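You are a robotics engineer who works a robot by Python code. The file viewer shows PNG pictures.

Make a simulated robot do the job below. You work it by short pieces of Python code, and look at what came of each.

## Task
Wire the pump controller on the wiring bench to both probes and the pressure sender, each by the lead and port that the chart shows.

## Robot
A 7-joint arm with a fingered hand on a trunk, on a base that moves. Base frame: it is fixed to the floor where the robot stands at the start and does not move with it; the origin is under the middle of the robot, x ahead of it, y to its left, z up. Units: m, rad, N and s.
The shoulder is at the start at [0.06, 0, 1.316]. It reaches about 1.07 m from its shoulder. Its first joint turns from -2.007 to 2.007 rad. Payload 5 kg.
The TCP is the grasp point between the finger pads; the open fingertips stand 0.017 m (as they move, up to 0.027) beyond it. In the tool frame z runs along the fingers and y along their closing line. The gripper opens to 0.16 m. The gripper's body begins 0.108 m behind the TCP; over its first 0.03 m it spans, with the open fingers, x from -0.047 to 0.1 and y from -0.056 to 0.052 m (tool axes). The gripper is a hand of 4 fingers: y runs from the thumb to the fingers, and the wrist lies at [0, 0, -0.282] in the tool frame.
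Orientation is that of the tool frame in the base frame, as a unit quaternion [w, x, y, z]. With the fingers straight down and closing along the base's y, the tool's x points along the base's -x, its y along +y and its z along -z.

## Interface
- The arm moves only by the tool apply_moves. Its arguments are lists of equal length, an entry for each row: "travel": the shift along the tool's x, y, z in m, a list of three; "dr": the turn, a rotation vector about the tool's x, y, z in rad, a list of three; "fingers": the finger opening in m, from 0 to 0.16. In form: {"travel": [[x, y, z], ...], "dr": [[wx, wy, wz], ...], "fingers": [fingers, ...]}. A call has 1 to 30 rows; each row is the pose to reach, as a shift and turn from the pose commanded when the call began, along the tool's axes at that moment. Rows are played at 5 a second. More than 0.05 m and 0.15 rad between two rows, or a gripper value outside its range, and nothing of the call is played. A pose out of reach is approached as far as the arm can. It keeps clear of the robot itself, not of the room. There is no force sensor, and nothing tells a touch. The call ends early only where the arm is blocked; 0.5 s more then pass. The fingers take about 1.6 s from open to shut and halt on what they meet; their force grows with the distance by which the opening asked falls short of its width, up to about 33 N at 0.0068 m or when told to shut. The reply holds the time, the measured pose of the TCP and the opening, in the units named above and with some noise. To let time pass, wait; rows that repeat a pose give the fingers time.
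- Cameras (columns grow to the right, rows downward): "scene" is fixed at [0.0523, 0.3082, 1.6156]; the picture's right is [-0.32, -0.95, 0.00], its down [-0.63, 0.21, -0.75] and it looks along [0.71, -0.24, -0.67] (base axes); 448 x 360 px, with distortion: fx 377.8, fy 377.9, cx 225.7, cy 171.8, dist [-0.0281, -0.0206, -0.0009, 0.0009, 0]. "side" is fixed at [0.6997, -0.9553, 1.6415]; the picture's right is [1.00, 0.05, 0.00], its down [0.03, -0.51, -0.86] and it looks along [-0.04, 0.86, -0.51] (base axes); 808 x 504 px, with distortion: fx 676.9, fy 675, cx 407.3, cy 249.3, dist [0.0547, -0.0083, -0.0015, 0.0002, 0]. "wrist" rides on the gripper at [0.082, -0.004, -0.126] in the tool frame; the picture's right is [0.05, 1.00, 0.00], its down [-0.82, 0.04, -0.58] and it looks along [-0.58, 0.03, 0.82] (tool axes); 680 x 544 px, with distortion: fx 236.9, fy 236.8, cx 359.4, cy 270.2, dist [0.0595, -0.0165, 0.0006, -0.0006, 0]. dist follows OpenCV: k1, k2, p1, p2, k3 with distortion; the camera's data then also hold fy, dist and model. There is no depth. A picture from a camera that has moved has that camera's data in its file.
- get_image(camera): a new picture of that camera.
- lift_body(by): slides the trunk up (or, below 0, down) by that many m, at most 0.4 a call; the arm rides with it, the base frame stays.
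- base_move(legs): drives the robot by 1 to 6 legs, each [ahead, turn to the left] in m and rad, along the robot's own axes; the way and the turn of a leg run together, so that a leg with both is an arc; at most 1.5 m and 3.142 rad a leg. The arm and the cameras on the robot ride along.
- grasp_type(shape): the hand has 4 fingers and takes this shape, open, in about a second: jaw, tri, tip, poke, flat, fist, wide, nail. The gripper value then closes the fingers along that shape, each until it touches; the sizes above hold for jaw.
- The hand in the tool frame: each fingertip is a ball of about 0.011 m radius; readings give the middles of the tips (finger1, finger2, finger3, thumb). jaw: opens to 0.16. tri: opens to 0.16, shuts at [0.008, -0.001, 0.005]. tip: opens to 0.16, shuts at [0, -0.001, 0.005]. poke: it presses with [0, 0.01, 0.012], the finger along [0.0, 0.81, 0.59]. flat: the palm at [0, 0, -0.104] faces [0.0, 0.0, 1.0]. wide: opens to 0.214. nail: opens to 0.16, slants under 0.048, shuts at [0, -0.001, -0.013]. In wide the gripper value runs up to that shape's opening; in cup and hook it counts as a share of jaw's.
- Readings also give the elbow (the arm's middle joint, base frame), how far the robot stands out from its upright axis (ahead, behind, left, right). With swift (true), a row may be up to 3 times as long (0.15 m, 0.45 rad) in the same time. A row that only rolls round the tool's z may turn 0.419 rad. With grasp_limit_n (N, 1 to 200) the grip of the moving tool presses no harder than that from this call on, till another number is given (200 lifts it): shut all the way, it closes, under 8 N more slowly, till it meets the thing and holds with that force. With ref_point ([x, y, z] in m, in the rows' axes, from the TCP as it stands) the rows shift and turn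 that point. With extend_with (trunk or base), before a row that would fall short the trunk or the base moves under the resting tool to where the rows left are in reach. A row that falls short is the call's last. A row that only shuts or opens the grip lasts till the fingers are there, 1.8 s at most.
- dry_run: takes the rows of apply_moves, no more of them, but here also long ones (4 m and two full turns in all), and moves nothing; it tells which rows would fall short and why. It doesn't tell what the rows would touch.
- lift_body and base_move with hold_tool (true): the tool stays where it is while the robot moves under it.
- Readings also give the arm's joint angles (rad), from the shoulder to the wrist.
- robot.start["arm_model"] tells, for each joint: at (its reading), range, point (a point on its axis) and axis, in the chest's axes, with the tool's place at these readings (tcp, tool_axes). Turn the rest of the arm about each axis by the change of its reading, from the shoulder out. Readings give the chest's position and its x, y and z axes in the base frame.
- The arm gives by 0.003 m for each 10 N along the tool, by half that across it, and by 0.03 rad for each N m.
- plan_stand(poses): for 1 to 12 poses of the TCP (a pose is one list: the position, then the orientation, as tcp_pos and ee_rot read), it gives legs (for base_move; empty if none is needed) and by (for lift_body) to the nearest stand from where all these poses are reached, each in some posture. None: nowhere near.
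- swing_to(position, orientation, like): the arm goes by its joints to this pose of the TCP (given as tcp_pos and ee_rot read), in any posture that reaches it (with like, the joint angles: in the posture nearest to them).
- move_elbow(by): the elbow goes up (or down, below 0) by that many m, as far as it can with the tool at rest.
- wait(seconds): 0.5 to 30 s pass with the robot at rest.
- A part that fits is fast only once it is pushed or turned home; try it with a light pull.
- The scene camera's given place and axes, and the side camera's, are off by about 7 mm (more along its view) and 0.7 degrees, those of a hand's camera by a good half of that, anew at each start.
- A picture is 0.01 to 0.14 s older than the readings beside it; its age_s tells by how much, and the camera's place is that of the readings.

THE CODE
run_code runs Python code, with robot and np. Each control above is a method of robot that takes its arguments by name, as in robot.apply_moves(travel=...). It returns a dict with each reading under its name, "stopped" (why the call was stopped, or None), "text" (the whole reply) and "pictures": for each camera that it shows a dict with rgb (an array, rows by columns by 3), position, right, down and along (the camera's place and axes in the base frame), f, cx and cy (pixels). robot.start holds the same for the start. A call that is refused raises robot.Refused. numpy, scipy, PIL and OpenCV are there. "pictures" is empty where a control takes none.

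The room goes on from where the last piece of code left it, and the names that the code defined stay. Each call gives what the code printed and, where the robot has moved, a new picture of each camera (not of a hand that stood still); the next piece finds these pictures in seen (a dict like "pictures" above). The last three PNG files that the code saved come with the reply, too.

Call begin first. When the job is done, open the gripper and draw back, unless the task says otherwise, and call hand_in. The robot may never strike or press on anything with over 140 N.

Request:
begin()

```text
The code runs in /workdir/runs/start0.
time_s: 0.0
tcp_pos: [0.4904, -0.0748, 1.2821]
ee_rot: [0.0, -0.001, 1.0, 0.0]
width: 0.16
shape: jaw
fingertips: [[0.0306, 0.0895, 0.0068], [0.0002, 0.0905, 0.0073], [-0.0301, 0.0903, 0.0069], [-0.0002, -0.0923, 0.0029]]
joint angles: [0.127, 0.066, -0.047, 1.955, -0.368, 1.323, -2.117]
elbow: [0.1243, -0.0083, 1.6971]
trunk travel left (down, up): [-0.925, 0.065]
robot x, y, heading: [-0.0002, -0.0043, -0.0]
stands out: [0.554, 0.302, 0.345, 0.345]
chest position: [0.0003, 0.001, 1.3148]
chest axes: [[1.0, 0.0, 0.0], [0.0, 1.0, -0.0001], [0.0, 0.0001, 1.0]]
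at 0 s; pictures: scene, wrist, side
```

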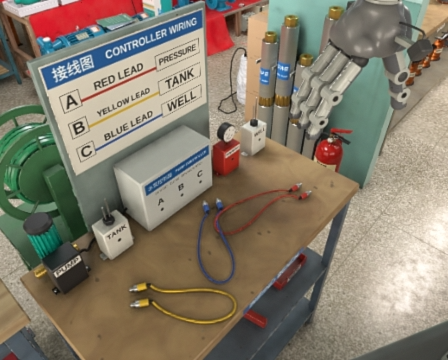

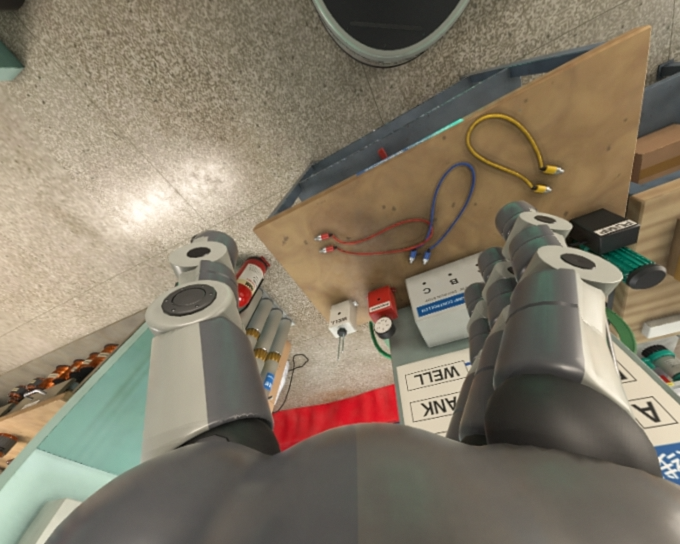

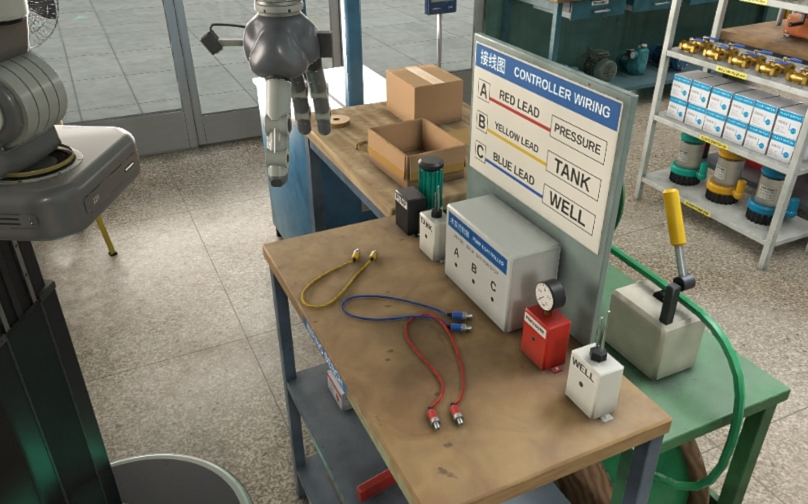

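```python
import numpy as np, cv2, json
from PIL import Image
print(robot.start.keys())
for k,v in robot.start.items():
    if k not in('pictures','text'): print(k,v)
for n,p in robot.start['pictures'].items():
    print(n,{k:v for k,v in p.items() if k!='rgb'})
def crop(p,box,s,name):
    rgb=p['rgb'] if isinstance(p,dict) else p
    x0,y0,x1,y1=box
    im=Image.fromarray(np.asarray(rgb).astype(np.uint8)).crop(box).resize((int((x1-x0)*s),int((y1-y0)*s)),Image.BICUBIC)
    im.save(name)
P=robot.start['pictures']
crop(P['scene'],(0,0,448,360),3,'a.png')
crop(P['side'],(250,130,700,480),3,'b.png')
crop(P['wrist'],(240,20,680,380),3,'c.png')
```

```text
dict_keys(['stopped', 'text', 'time_s', 'tcp_pos', 'ee_rot', 'width', 'shape', 'fingertips', 'joint angles', 'elbow', 'trunk travel left (down, up)', 'robot x, y, heading', 'stands out', 'chest position', 'chest axes', 'pictures', 'arm_model'])
stopped None
time_s 0.0
tcp_pos [0.4904, -0.0748, 1.2821]
ee_rot [0.0, -0.001, 1.0, 0.0]
width 0.16
shape jaw
fingertips [[0.0306, 0.0895, 0.0068], [0.0002, 0.0905, 0.0073], [-0.0301, 0.0903, 0.0069], [-0.0002, -0.0923, 0.0029]]
joint angles [0.127, 0.066, -0.047, 1.955, -0.368, 1.323, -2.117]
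elbow [0.1243, -0.0083, 1.6971]
trunk travel left (down, up) [-0.925, 0.065]
robot x, y, heading [-0.0002, -0.0043, -0.0]
stands out [0.554, 0.302, 0.345, 0.345]
chest position [0.0003, 0.001, 1.3148]
chest axes [[1.0, 0.0, 0.0], [0.0, 1.0, -0.0001], [0.0, 0.0001, 1.0]]
arm_model {'at': [0.12776, 0.06632, -0.04625, 1.95407, -0.36757, 1.32244, -2.11743], 'range': [[-1.95477, 1.95477], [-0.31416, 2.70526], [-2.56563, 2.56563], [0.03491, 2.56563], [-2.86234, 2.86234], [-2.86234, 2.86234], [-3.00197, 3.00197]], 'point': [[0.06, -0.0001, -0.0999], [0.06, -0.0001, 0.0001], [0.0676, -0.0011, 0.1159], [0.1242, -0.0102, 0.3835], [0.2527, -0.0328, 0.3644], [0.4898, -0.0749, 0.2483], [0.4898, -0.0749, 0.1783]], 'axis': [[0.0, 0.0001, -1.0], [0.1275, 0.9918, 0.0001], [0.0656, -0.0085, 0.9978], [0.1731, 0.9849, -0.003], [0.8869, -0.1572, -0.4344], [0.4502, 0.7398, -0.5001], [0.0001, 0.0001, -1.0]], 'slides': [False, False, False, False, False, False, False], 'tcp': [0.4898, -0.0748, -0.0334], 'tool_axes': [[-1.0, 0.0, -0.0001], [0.0, 1.0, 0.0001], [0.0001, 0.0001, -1.0]]}
scene {'position': array([0.0523, 0.3082, 1.6156]), 'right': array([-0.3203, -0.9473,  0.    ]), 'down': array([-0.6303,  0.2131, -0.7466]), 'along': array([ 0.7072, -0.2391, -0.6653]), 'f': 377.8, 'cx': 225.7, 'cy': 171.8, 'fy': 377.9, 'dist': array([-0.0281, -0.0206, -0.0009,  0.0009,  0.    ]), 'model': 'radial', 'age_s': 0.04}
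wrist {'position': array([ 0.4081, -0.0785,  1.4078]), 'right': array([-5.330e-02,  9.986e-01,  8.000e-04]), 'down': array([0.8151, 0.043 , 0.5777]), 'along': array([ 0.5768,  0.0314, -0.8163]), 'f': 236.9, 'cx': 359.4, 'cy': 270.2, 'fy': 236.8, 'dist': array([ 0.0595, -0.0165,  0.0006, -0.0006,  0.    ]), 'model': 'radial', 'age_s': 0.016}
side {'position': array([ 0.6997, -0.9553,  1.6415]), 'right': array([0.9986, 0.052 , 0.    ]), 'down': array([ 0.0263, -0.5053, -0.8625]), 'along': array([-0.0448,  0.8613, -0.506 ]), 'f': 676.9, 'cx': 407.3, 'cy': 249.3, 'fy': 675.0, 'dist': array([ 0.0547, -0.0083, -0.0015,  0.0002,  0.    ]), 'model': 'radial', 'age_s': 0.016}
at 0 s; pictures: a.png, b.png, c.png
```

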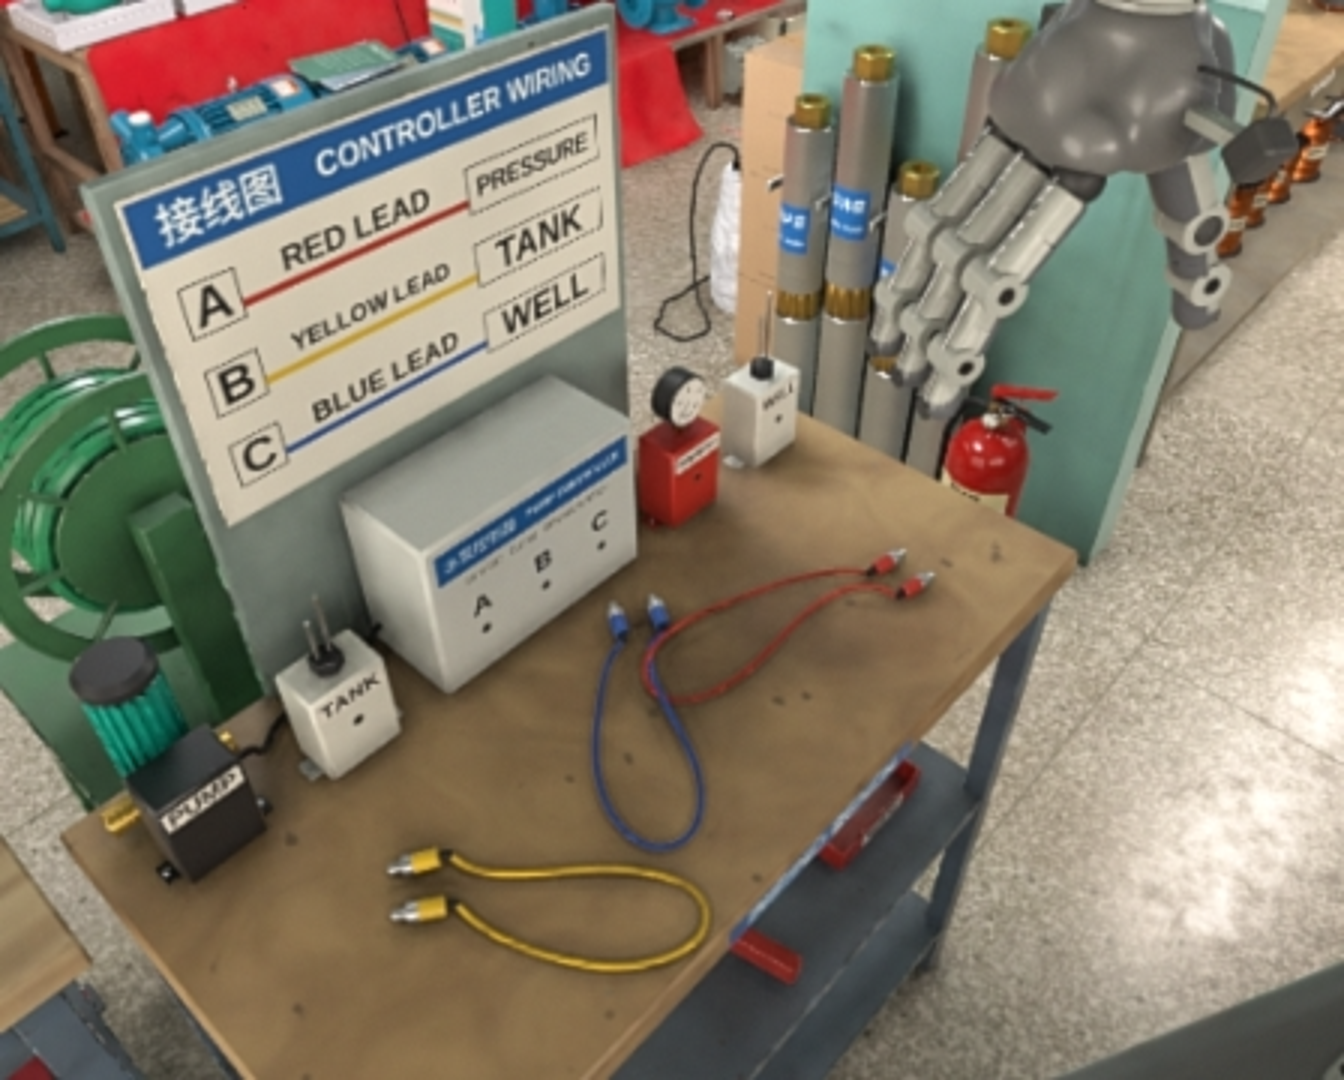

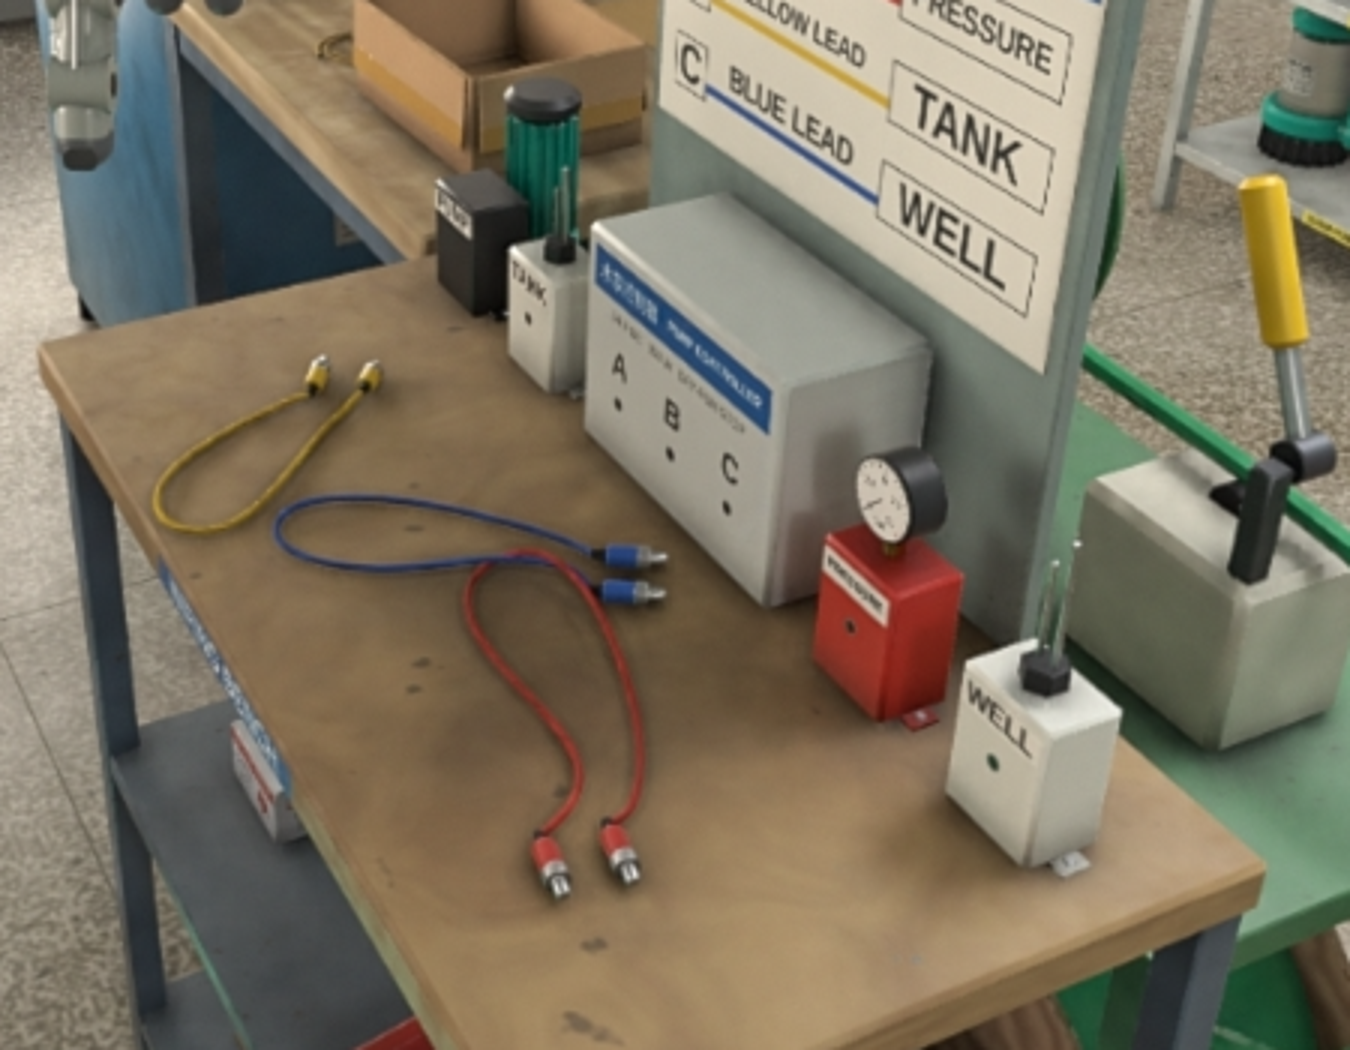

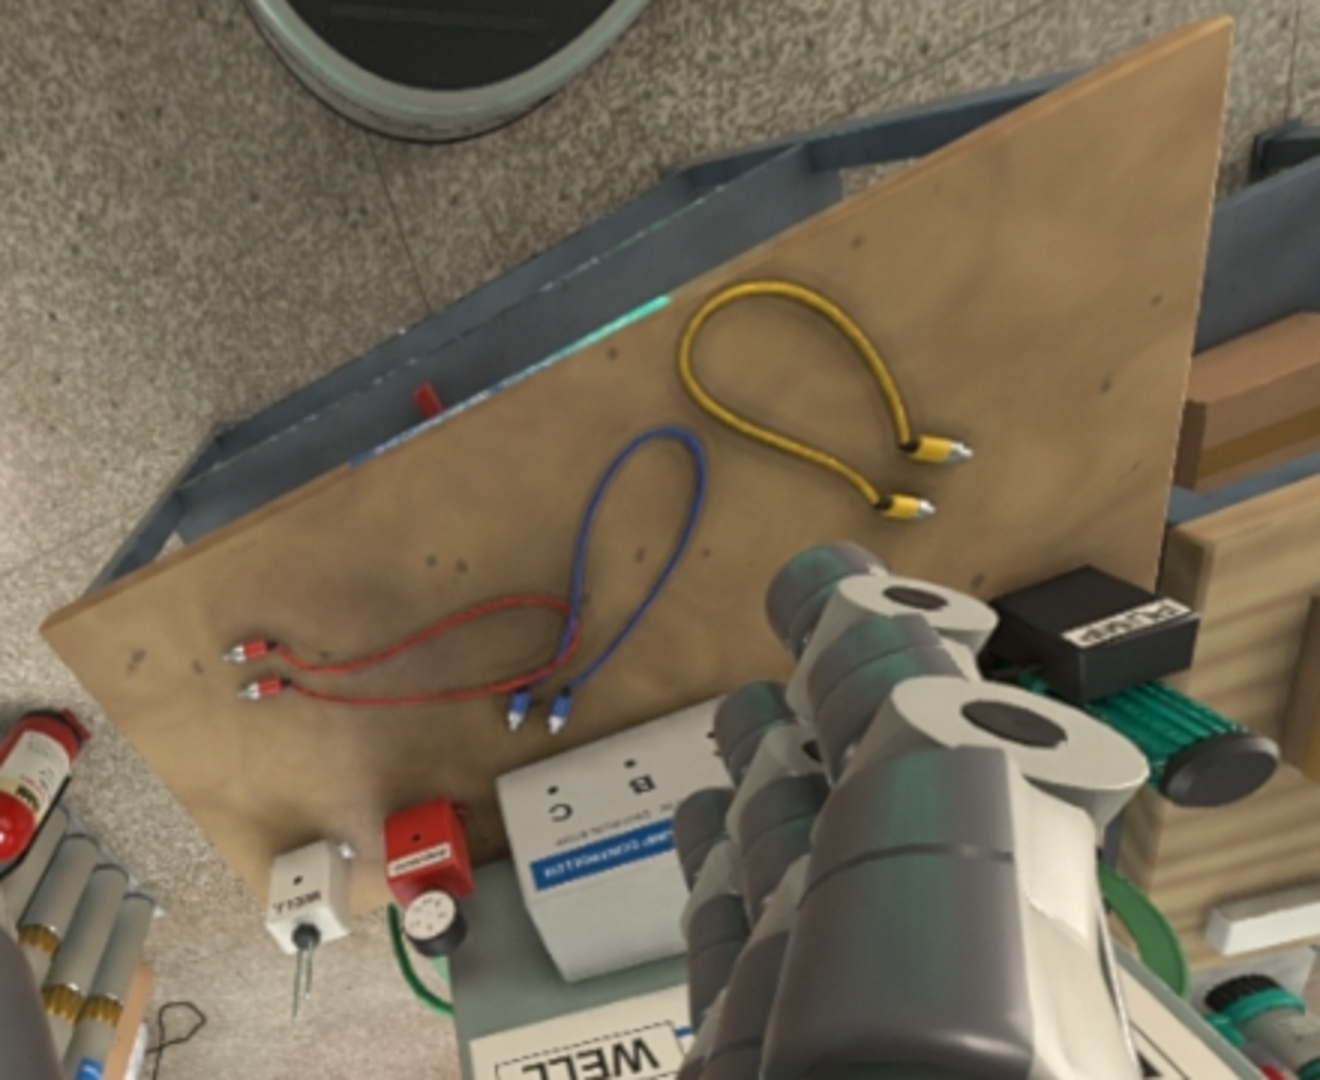

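```python
from scipy.spatial.transform import Rotation as Rot
from scipy.optimize import least_squares
np.set_printoptions(precision=4,suppress=True,linewidth=160)
def KD(p): return np.array([[p['f'],0,p['cx']],[0,p.get('fy',p['f']),p['cy']],[0,0,1.]]),np.array(p['dist'],float)
def camR(p):
    R=np.array([p['right'],p['down'],p['along']],float).T
    U,_,V=np.linalg.svd(R); return U@V
def ray(p,uv):
    K,D=KD(p)
    n=cv2.undistortPointsIter(np.array([[uv]],float),K,D,None,None,(3,50,1e-9))[0,0]
    d=camR(p)@np.array([n[0],n[1],1.]); return np.array(p['position'],float),d/np.linalg.norm(d)
def proj(p,X):
    K,D=KD(p); X=np.atleast_2d(np.array(X,float))
    c=(X-np.array(p['position']))@camR(p)
    return cv2.projectPoints(c,np.zeros(3),np.zeros(3),K,D)[0][:,0,:].squeeze()
def tri(obs):
    A=np.zeros((3,3));b=np.zeros(3)
    for p,uv in obs:
        o,d=ray(p,uv);M=np.eye(3)-np.outer(d,d);A+=M;b+=M@o
    X=np.linalg.solve(A,b)
    return X,[np.round(proj(p,X)-np.array(uv),1) for p,uv in obs]
def onz(p,uv,z):
    o,d=ray(p,uv);return o+d*(z-o[2])/d[2]
def c2(box0,s,uv): return ((uv[0]+.5)/s+box0[0]-.5,(uv[1]+.5)/s+box0[1]-.5)
sc=lambda u,v:(P['scene'],c2((0,0),3,(u,v)))
sd=lambda u,v:(P['side'],c2((250,130),3,(u,v)))
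wr=lambda u,v:(P['wrist'],c2((240,20),3,(u,v)))
L={'A':[sc(487,628),sd(618,405)],'B':[sc(546,585),sd(670,454),wr(630,764)],'C':[sc(601,546),sd(727,507),wr(553,790)],
'TANK':[sc(358,720),sd(528,318)],'PRES':[sc(697,478),sd(850,626),wr(416,838)],'WELL':[sc(779,419),sd(993,762),wr(297,880)],
'y1':[sc(427,860),sd(371,378),wr(900,506)],'y2':[sc(432,908),sd(317,378),wr(933,449)],
'b1':[sc(619,626),sd(622,556),wr(561,705)],'b2':[sc(659,616),sd(617,592),wr(520,701)],
'r1':[sc(884,564),sd(615,840),wr(268,687)],'r2':[sc(911,588),sd(546,853),wr(255,650)],
'cornerFR':[sc(1076,555),wr(42,628)],'cornerFL':[sd(40,348),wr(1230,18)],'ctlBR':[sc(636,556),sd(768,606),wr(498,777)],'ctlBL':[sc(449,692),sd(586,428)],
'spot':[sc(806,696),sd(414,688),wr(432,562)],'spot2':[sc(996,550),sd(582,1026),wr(136,660)]}
L0={}
for k,o in L.items():
    X,e=tri(o);L0[k]=X;print(k,X,e)
```

```text
A [0.7364 0.2524 0.8958] [array([-0.5, -0.8]), array([-0.8,  0.8])]
B [0.7717 0.188  0.895 ] [array([ 0.8, -1. ]), array([-0.3,  2.1]), array([2.1, 0.2])]
C [0.8056 0.1269 0.8947] [array([ 0.8, -1. ]), array([-0.6,  2.4]), array([2.1, 0.5])]
TANK [0.6701 0.3705 0.8972] [array([-0.6, -0.9]), array([-0.9,  0.8])]
PRES [0.8713 0.008  0.8942] [array([ 1.1, -1.1]), array([-0.5,  2.4]), array([2.2, 0.3])]
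WELL [ 0.9345 -0.1069  0.8947] [array([ 1.1, -0.9]), array([-0.8,  2.4]), array([2. , 0.4])]
y1 [0.5534 0.3389 0.8568] [array([ 0.1, -1.1]), array([-1.2,  2.1]), array([2.2, 0.7])]
y2 [0.5133 0.3421 0.8549] [array([ 0.2, -0.9]), array([-0.8,  1.6]), array([1.9, 0.4])]
b1 [0.7403 0.1299 0.8521] [array([ 1. , -0.7]), array([-0.4,  2. ]), array([2.1, 0.5])]
b2 [0.7376 0.0913 0.853 ] [array([ 1.3, -0.2]), array([0.1, 1.4]), array([2. , 0.6])]
r1 [ 0.7329 -0.136   0.856 ] [array([ 1.4, -0.9]), array([-0.7,  1.9]), array([2.4, 0.5])]
r2 [ 0.6963 -0.1464  0.8551] [array([ 1.5, -1. ]), array([-0.4,  1.8]), array([2.5, 0.2])]
cornerFR [ 0.7032 -0.3398  0.8267] [array([1.3, 0.5]), array([1.2, 1.1])]
cornerFL [0.2928 0.3875 0.8517] [array([-0.7,  0.2]), array([-0.2,  1.3])]
ctlBR [0.831  0.0872 0.8464] [array([ 0.5, -0.9]), array([-1.3,  2.5]), array([1.6, 0.8])]
ctlBL [0.7157 0.2951 0.8495] [array([-0.4, -0.6]), array([-0.6,  0.6])]
spot [ 0.6141 -0.0025  0.8462] [array([ 1.3, -0.7]), array([-0.2,  1.6]), array([2.2, 0.3])]
spot2 [ 0.7177 -0.2534  0.848 ] [array([1.8, 0.3]), array([0.5, 0.3]), array([1.9, 0.8])]
at 0 s; pictures: none, as the robot has not moved
```

```python
def show(r,keys=('time_s','tcp_pos','ee_rot','width','fingertips','joint angles','stopped')):
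    print({k:r.get(k) for k in keys})
def hold(f,n=1,**kw):
    return robot.apply_moves(travel=[[0,0,0]]*n,dr=[[0,0,0]]*n,fingers=[f]*n,**kw)
ims=[]
for shp in ['tip','nail','tri']:
    r=robot.grasp_type(shape=shp); print(shp,r['width'],r['fingertips'])
    for f in [0.04,0.018]:
        r=hold(f); print(f,r['width'],r['fingertips'],list(r['pictures'].keys()))
    a=robot.get_image(camera='side')['pictures']['side']['rgb'];b=robot.get_image(camera='wrist')['pictures']['wrist']['rgb'];c=robot.get_image(camera='scene')['pictures']['scene']['rgb']
    A=cv2.resize(a[0:220,180:380],None,fx=2.5,fy=2.5,interpolation=cv2.INTER_CUBIC)
    C=cv2.resize(c[0:165,280:448],(560,550),interpolation=cv2.INTER_CUBIC)
    B=cv2.resize(b,(688,550))
    Image.fromarray(np.hstack([A,C,B])).save(f'{shp}.png')
print(r['text'])
```

```text
tip 0.16 [[0.0294, 0.122, -0.0118], [0.0002, 0.0905, 0.0073], [-0.0301, 0.1211, -0.0116], [-0.0002, -0.0931, 0.0039]]
0.04 0.0376 [[0.0304, 0.1186, -0.0098], [-0.0012, 0.0289, 0.0061], [-0.0299, 0.119, -0.0099], [-0.0002, -0.0321, 0.0042]] []
0.018 0.0178 [[0.0304, 0.1186, -0.0098], [0.0, 0.0189, 0.0064], [-0.0299, 0.119, -0.0099], [-0.0005, -0.0212, 0.0042]] []
nail 0.1596 [[0.0301, 0.1222, -0.0121], [0.0, 0.089, 0.0067], [-0.0298, 0.1213, -0.0128], [0.0, -0.0898, 0.0048]]
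0.04 0.0362 [[0.0292, 0.1191, -0.0107], [0.0002, 0.0246, -0.0133], [-0.0301, 0.1185, -0.0105], [0.0004, -0.0319, -0.0141]] []
0.018 0.0164 [[0.0297, 0.1239, -0.0141], [0.0002, 0.0186, -0.0121], [-0.0292, 0.124, -0.015], [-0.0001, -0.0218, -0.0138]] []
tri 0.159 [[0.0307, 0.0885, 0.0096], [0.0005, 0.0853, 0.0087], [-0.0297, 0.1247, -0.0142], [0.0006, -0.0885, 0.0051]]
0.04 0.0388 [[0.0299, 0.0299, 0.0062], [-0.0001, 0.0301, 0.0065], [-0.03, 0.1212, -0.0118], [0.0, -0.032, 0.0039]] []
0.018 0.0176 [[0.0293, 0.0178, 0.0056], [-0.0005, 0.0181, 0.0052], [-0.0301, 0.1241, -0.0143], [0.0, -0.019, 0.0032]] []
time_s: 15.3
tcp_pos: [0.4904, -0.0748, 1.2821]
ee_rot: [0.0, -0.001, 1.0, 0.0]
width: 0.0176
shape: tri
fingertips: [[0.0293, 0.0178, 0.0056], [-0.0005, 0.0181, 0.0052], [-0.0301, 0.1241, -0.0143], [0.0, -0.019, 0.0032]]
joint angles: [0.127, 0.066, -0.047, 1.955, -0.368, 1.323, -2.117]
elbow: [0.1243, -0.0083, 1.6971]
joints allow a turn about the tool's z of: [5.061, -0.873]
trunk travel left (down, up): [-0.925, 0.065]
robot x, y, heading: [-0.0002, -0.0043, -0.0]
stands out: [0.554, 0.302, 0.345, 0.345]
chest position: [0.0004, 0.001, 1.3148]
chest axes: [[1.0, 0.0, 0.0], [0.0, 1.0, 0.0], [0.0, 0.0, 1.0]]
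at 15 s; pictures: scene, wrist, side, tip.png, nail.png, tri.png
```

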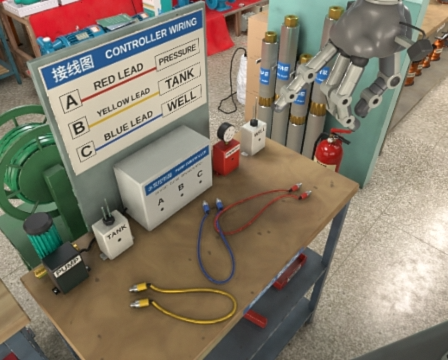

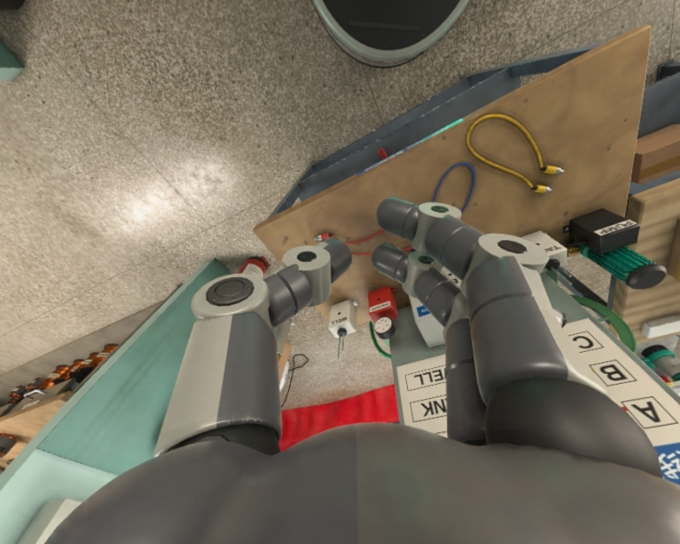

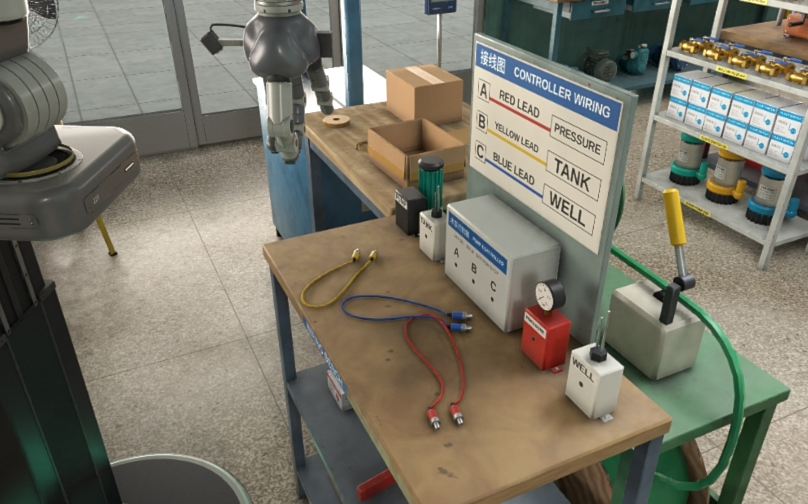

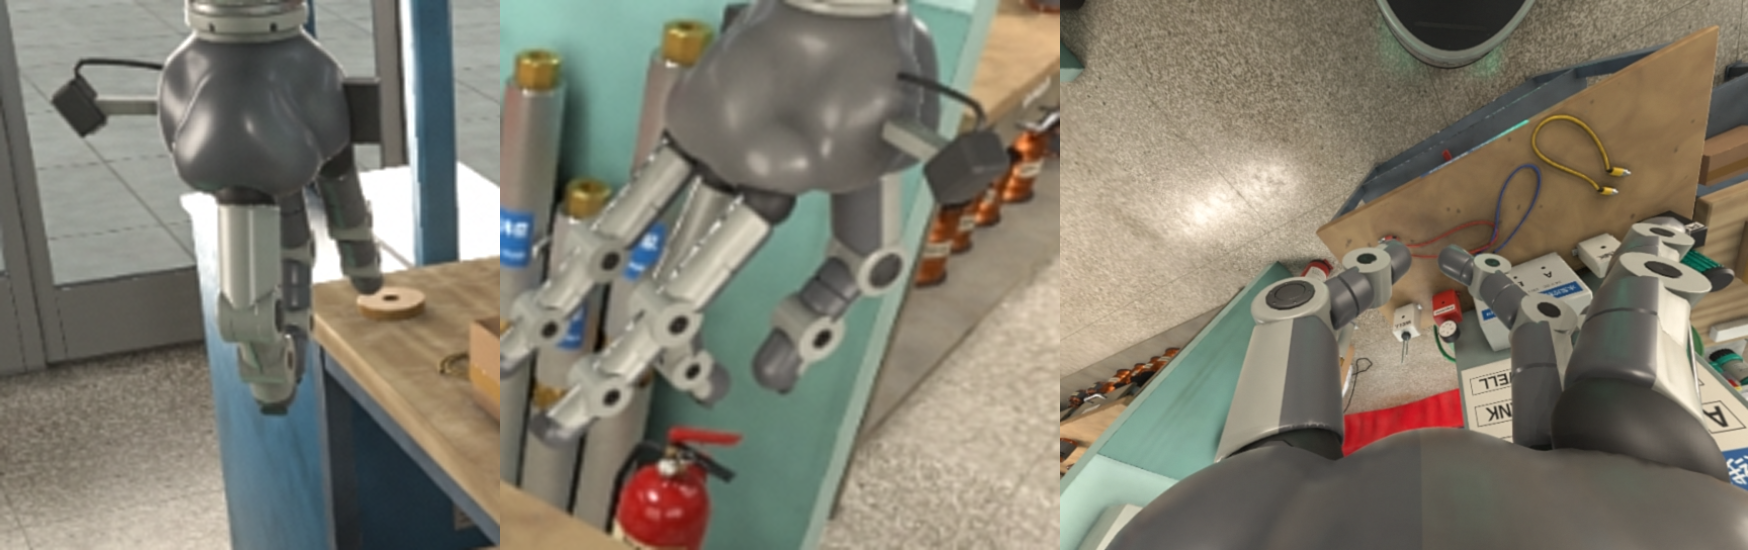

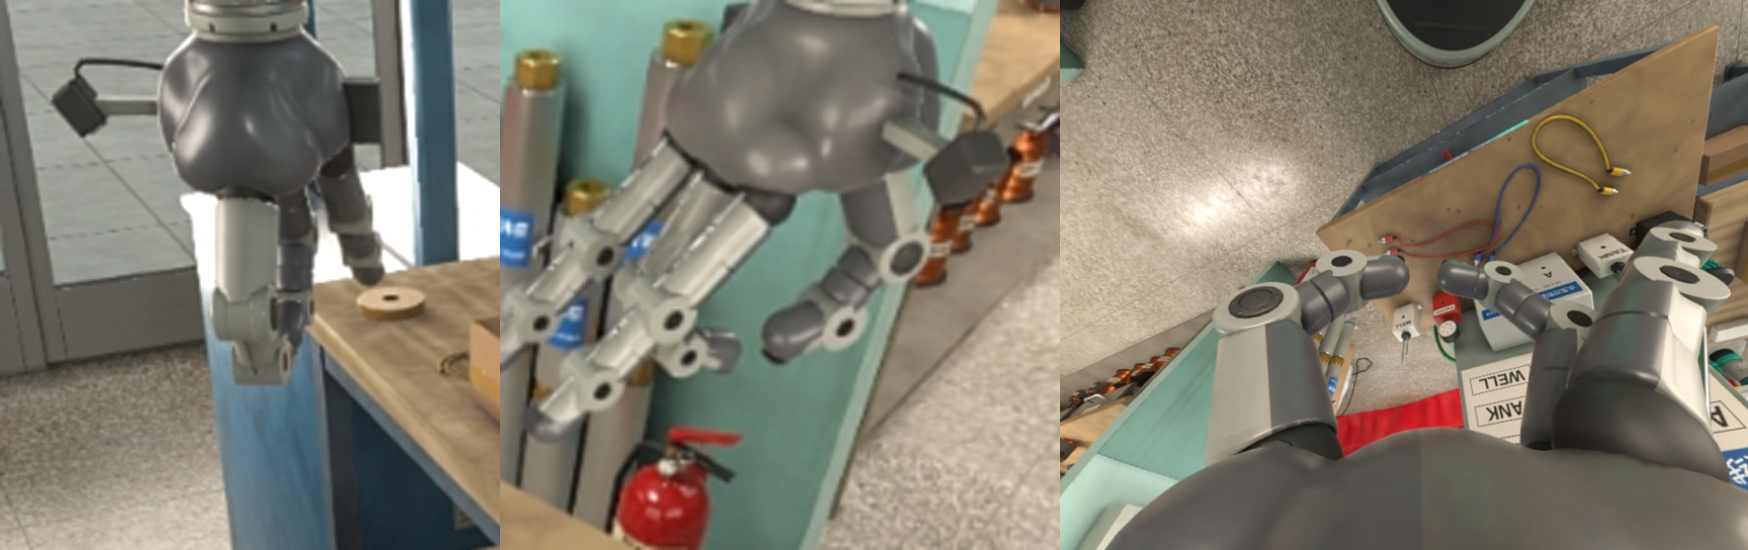

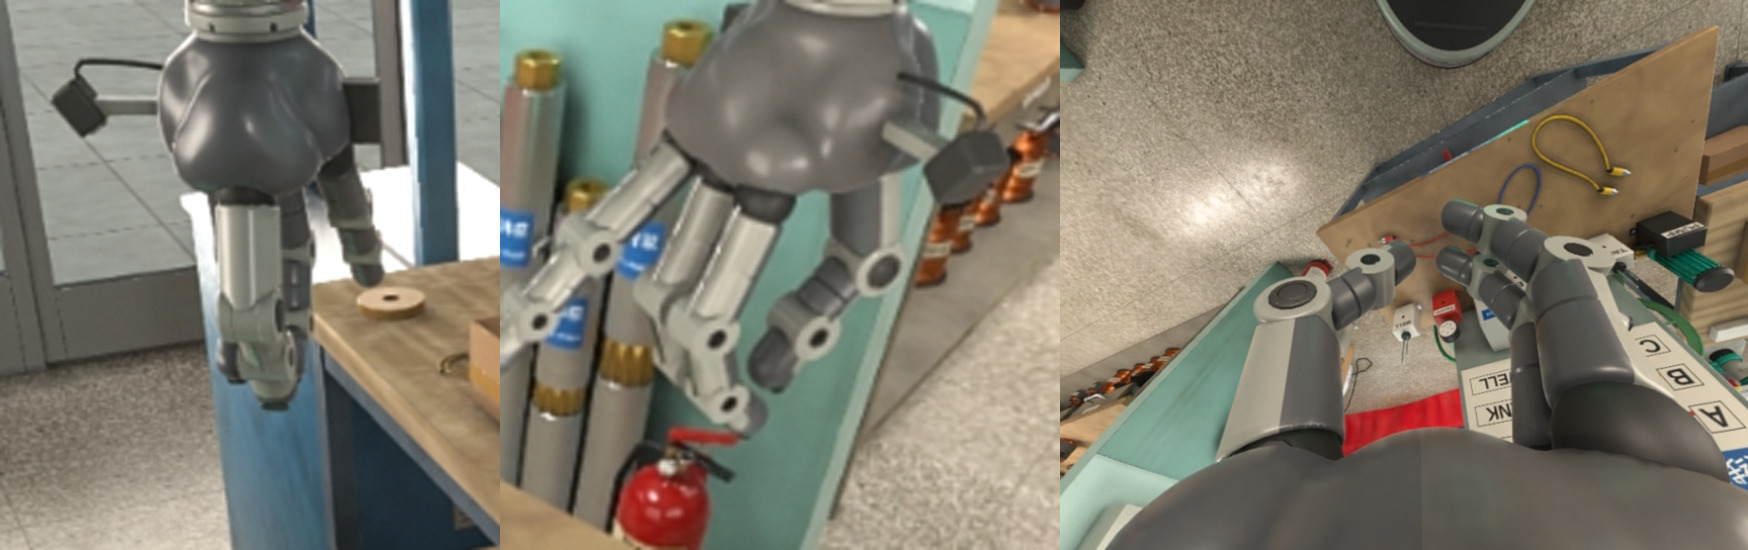

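```python
r=robot.grasp_type(shape='tip'); r=hold(0.04)
yaw0=np.radians(29)
r=robot.base_move(legs=[[0,np.radians(-64)],[0.27,0],[0,np.radians(93)]])
print(r['text'])
```

```text
time_s: 27.6
tcp_pos: [0.5834, -0.0797, 1.282]
ee_rot: [0.0, -0.245, 0.97, 0.0]
width: 0.0395
shape: tip
fingertips: [[0.0299, 0.1245, -0.0153], [0.0002, 0.0311, 0.0053], [-0.0297, 0.123, -0.0129], [0.0004, -0.0329, 0.0034]]
joint angles: [0.127, 0.066, -0.045, 1.955, -0.368, 1.323, -2.115]
elbow: [0.2327, -0.1952, 1.7009]
trunk travel left (down, up): [-0.925, 0.065]
robot x, y, heading: [0.1165, -0.2444, 0.491]
stands out: [0.554, 0.302, 0.345, 0.345]
chest position: [0.1186, -0.2454, 1.3165]
chest axes: [[0.88, 0.4749, -0.0001], [-0.4749, 0.88, -0.0002], [0.0, 0.0002, 1.0]]
at 28 s; pictures: scene, wrist, side
```

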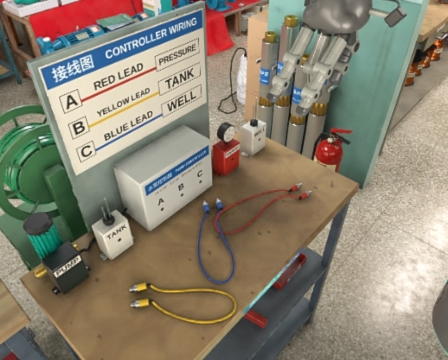

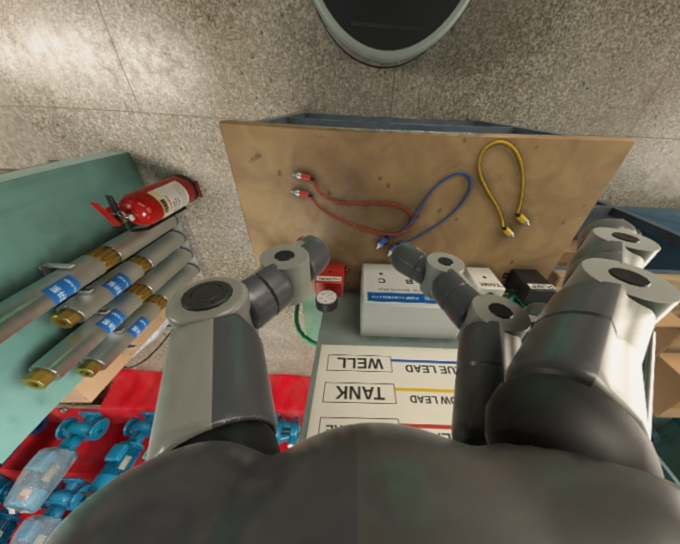

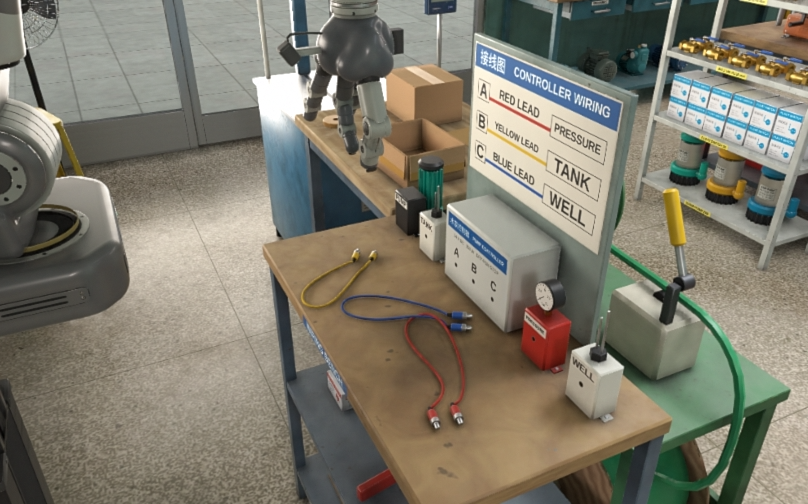

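```python
def q2R(q): return Rot.from_quat([q[1],q[2],q[3],q[0]]).as_matrix()
def R2q(R):
    q=Rot.from_matrix(R).as_quat(); return [float(q[3]),float(q[0]),float(q[1]),float(q[2])]
YB=np.radians(29.0)
RB=Rot.from_euler('z',YB).as_matrix()
def W(n,l,z): return RB@np.array([n,l,z],float)
def B(X): return np.asarray(X,float)@RB
def ori(yaw=0,tilt=30,roll=0):
    t=np.radians(tilt)
    R0=np.array([[-np.cos(t),0,-np.sin(t)],[0,1,0],[np.sin(t),0,-np.cos(t)]]).T
    return RB@Rot.from_euler('z',yaw,degrees=True).as_matrix()@Rot.from_euler('x',roll,degrees=True).as_matrix()@R0
S={'p':np.array(r['tcp_pos']),'R':q2R(r['ee_rot']),'f':0.04,'r':r}
def sync(r=None):
    r=r or S['r']; S['p']=np.array(r['tcp_pos']);S['R']=q2R(r['ee_rot']);S['r']=r
def rows(p,R,step,rstep,nmin=1):
    dp=S['R'].T@(np.array(p)-S['p']); rv=Rot.from_matrix(S['R'].T@R).as_rotvec()
    n=int(max(nmin,np.ceil(np.linalg.norm(dp)/step-1e-9),np.ceil(np.linalg.norm(rv)/rstep-1e-9)))
    return dp,rv,n
def go(p=None,R=None,f=None,step=0.025,rstep=0.1,nmin=1,quiet=False,**kw):
    p=S['p'].copy() if p is None else np.array(p,float); R=S['R'].copy() if R is None else R
    f=S['f'] if f is None else f
    while True:
        dp,rv,n=rows(p,R,step,rstep,nmin); m=min(n,30)
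        r=robot.apply_moves(travel=[(dp*(i+1)/n).tolist() for i in range(m)],dr=[(rv*(i+1)/n).tolist() for i in range(m)],fingers=[float(f)]*m,**kw)
        S['p']=S['p']+S['R']@dp*m/n; S['R']=S['R']@Rot.from_rotvec(rv*m/n).as_matrix(); S['f']=f; S['r']=r
        e=np.array(r['tcp_pos'])-S['p']; er=Rot.from_matrix(q2R(r['ee_rot'])@S['R'].T).as_rotvec()
        if r['stopped'] or np.linalg.norm(e)>0.012:
            print('STOP',r['stopped'],r['text'][:600]); sync(r); raise RuntimeError('stopped')
        if m==n: break
    if not quiet: print('t',r['time_s'],'tcpB',B(r['tcp_pos']),'err mm',np.round(B(e)*1000,1),'rot err',np.round(B(er),3),'w',r['width'],'q',r['joint angles'])
    return r
def dry(p,R):
    dp,rv,n=rows(p,R,0.05,0.15); n=min(n,30)
    r=robot.dry_run(travel=[(dp*(i+1)/n).tolist() for i in range(n)],dr=[(rv*(i+1)/n).tolist() for i in range(n)],fingers=[S['f']]*n)
    print(r['text'][:500])
IM={}
def snap(name,cam='wrist'):
    r=robot.get_image(camera=cam); p=dict(r['pictures'][cam]); p['tcp']=np.array(S['r']['tcp_pos']); p['q']=S['r']['ee_rot']; p['cp']=S['p'].copy(); p['cR']=S['R'].copy(); p['tips']=S['r']['fingertips']; IM[name]=p; return p
def view(p,box,s,name,grid=10,marks=[],flip=False):
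    x0,y0,x1,y1=[int(v) for v in box]
    M=np.array([[s,0,-x0*s+(s-1)/2],[0,s,-y0*s+(s-1)/2]],float)
    im=cv2.warpAffine(np.ascontiguousarray(p['rgb']),M,(int((x1-x0)*s),int((y1-y0)*s)),flags=cv2.INTER_CUBIC)
    H,Wd=im.shape[:2]
    if flip: im=np.ascontiguousarray(im[::-1,::-1])
    def T(u,v):
        a,b=M@np.array([u,v,1.]); 
        return (int(round(Wd-1-a)),int(round(H-1-b))) if flip else (int(round(a)),int(round(b)))
    if grid:
        for u in range((x0//grid+1)*grid,x1,grid):
            a=T(u,y0)[0]; cv2.line(im,(a,0),(a,8),(255,255,0),1); cv2.putText(im,str(u),(a-12,20),0,0.4,(255,255,0),1)
        for v in range((y0//grid+1)*grid,y1,grid):
            b=T(x0,v)[1]; cv2.line(im,(0,b),(8,b),(255,255,0),1); cv2.putText(im,str(v),(10,b+4),0,0.4,(255,255,0),1)
    for m in marks:
        cv2.drawMarker(im,T(*m),(0,255,0),cv2.MARKER_CROSS,9,1)
    if name: Image.fromarray(im).save(name)
    return im
for k in L0: print(k,B(L0[k]))
dry(W(0.64,-0.30,0.95),ori(0,30))
```

```text
A [ 0.7664 -0.1363  0.8958]
B [ 0.7661 -0.2097  0.895 ]
C [ 0.7662 -0.2796  0.8947]
TANK [ 0.7657 -0.0008  0.8972]
PRES [ 0.7659 -0.4154  0.8942]
WELL [ 0.7655 -0.5465  0.8947]
y1 [0.6483 0.0281 0.8568]
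y2 [0.6148 0.0504 0.8549]
b1 [ 0.7105 -0.2453  0.8521]
b2 [ 0.6894 -0.2777  0.853 ]
r1 [ 0.5751 -0.4742  0.856 ]
r2 [ 0.5381 -0.4656  0.8551]
cornerFR [ 0.4503 -0.6381  0.8267]
cornerFL [0.4439 0.1969 0.8517]
ctlBR [ 0.7691 -0.3266  0.8464]
ctlBL [ 0.769  -0.0888  0.8495]
spot [ 0.5359 -0.2998  0.8462]
spot2 [ 0.5049 -0.5695  0.848 ]
every row is in reach
fingertips at the last pose, as now bent (base frame): [[0.617, 0.141, 0.948], [0.695, 0.076, 0.945], [0.664, 0.165, 0.976], [0.725, 0.02, 0.947]]
at 28 s; pictures: scene, wrist, side
```

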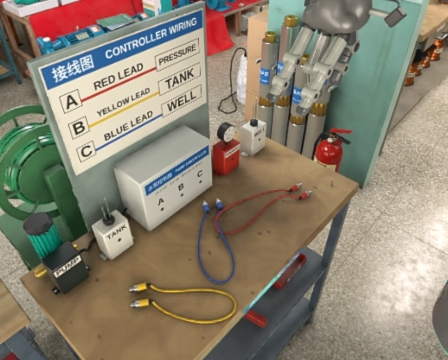

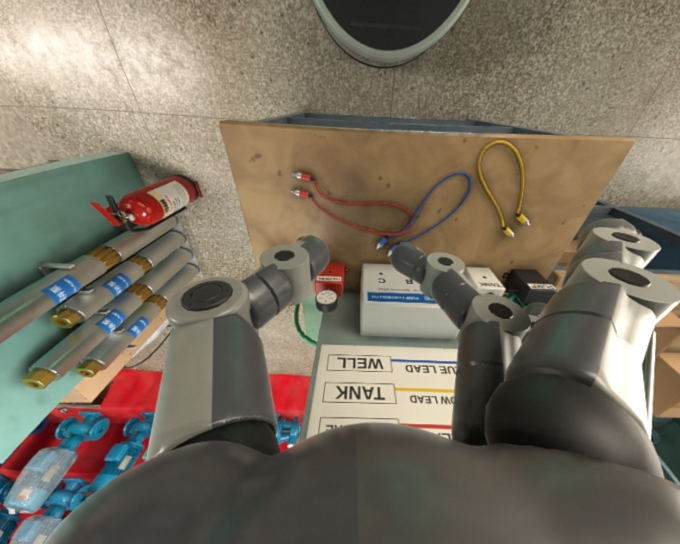

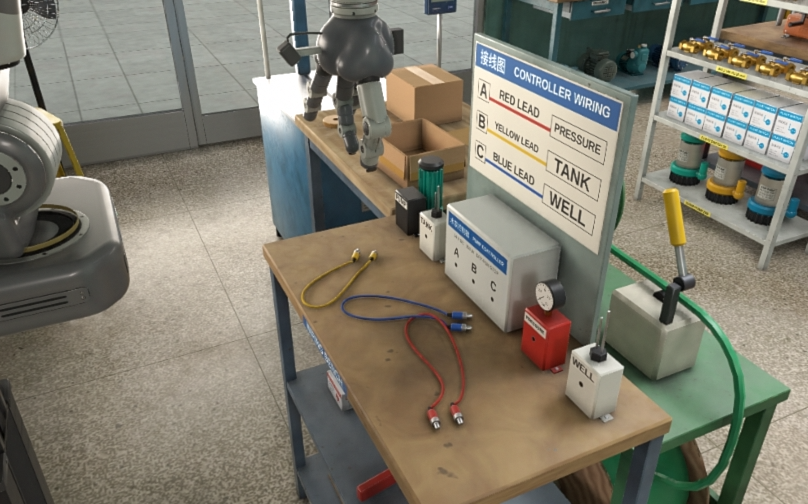

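```python
go(W(0.60,-0.30,1.05),ori(0,30))
go(W(0.68,-0.28,0.93),ori(0,30))
p=snap('s1'); print({k:v for k,v in p.items() if k!='rgb'})
view(p,(200,120,520,360),4,'a.png',flip=True,grid=20)
```

```text
t 30.3 tcpB [ 0.6022 -0.3011  1.0503] err mm [ 2.2 -1.1  0.3] rot err [-0.005  0.003 -0.001] w 0.0395 q [0.138, 0.501, 0.094, 2.218, 0.127, -0.11, -1.723]
t 31.9 tcpB [ 0.6826 -0.2792  0.9303] err mm [2.6 0.8 0.3] rot err [-0.003  0.002 -0.   ] w 0.0395 q [0.047, 0.887, 0.056, 1.904, 0.22, -0.199, -1.731]
{'position': array([0.6155, 0.0188, 0.9989]), 'right': array([-0.5219,  0.8526, -0.0267]), 'down': array([0.3474, 0.241 , 0.9062]), 'along': array([ 0.7791,  0.4637, -0.4221]), 'f': 236.9, 'cx': 359.4, 'cy': 270.2, 'fy': 236.8, 'dist': array([ 0.0595, -0.0165,  0.0006, -0.0006,  0.    ]), 'model': 'radial', 'age_s': 0.014, 'tcp': array([0.7324, 0.0867, 0.9303]), 'q': [0.25, -0.242, 0.935, 0.063], 'cp': array([0.7305, 0.0848, 0.93  ]), 'cR': array([[-0.7574, -0.4848,  0.4373],
       [-0.4199,  0.8746,  0.2424],
       [-0.5   ,  0.    , -0.866 ]]), 'tips': [[0.0299, 0.1245, -0.0153], [0.0002, 0.0311, 0.0053], [-0.0297, 0.123, -0.0129], [0.0004, -0.0329, 0.0034]]}
at 32 s; pictures: scene, wrist, side, a.png
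```

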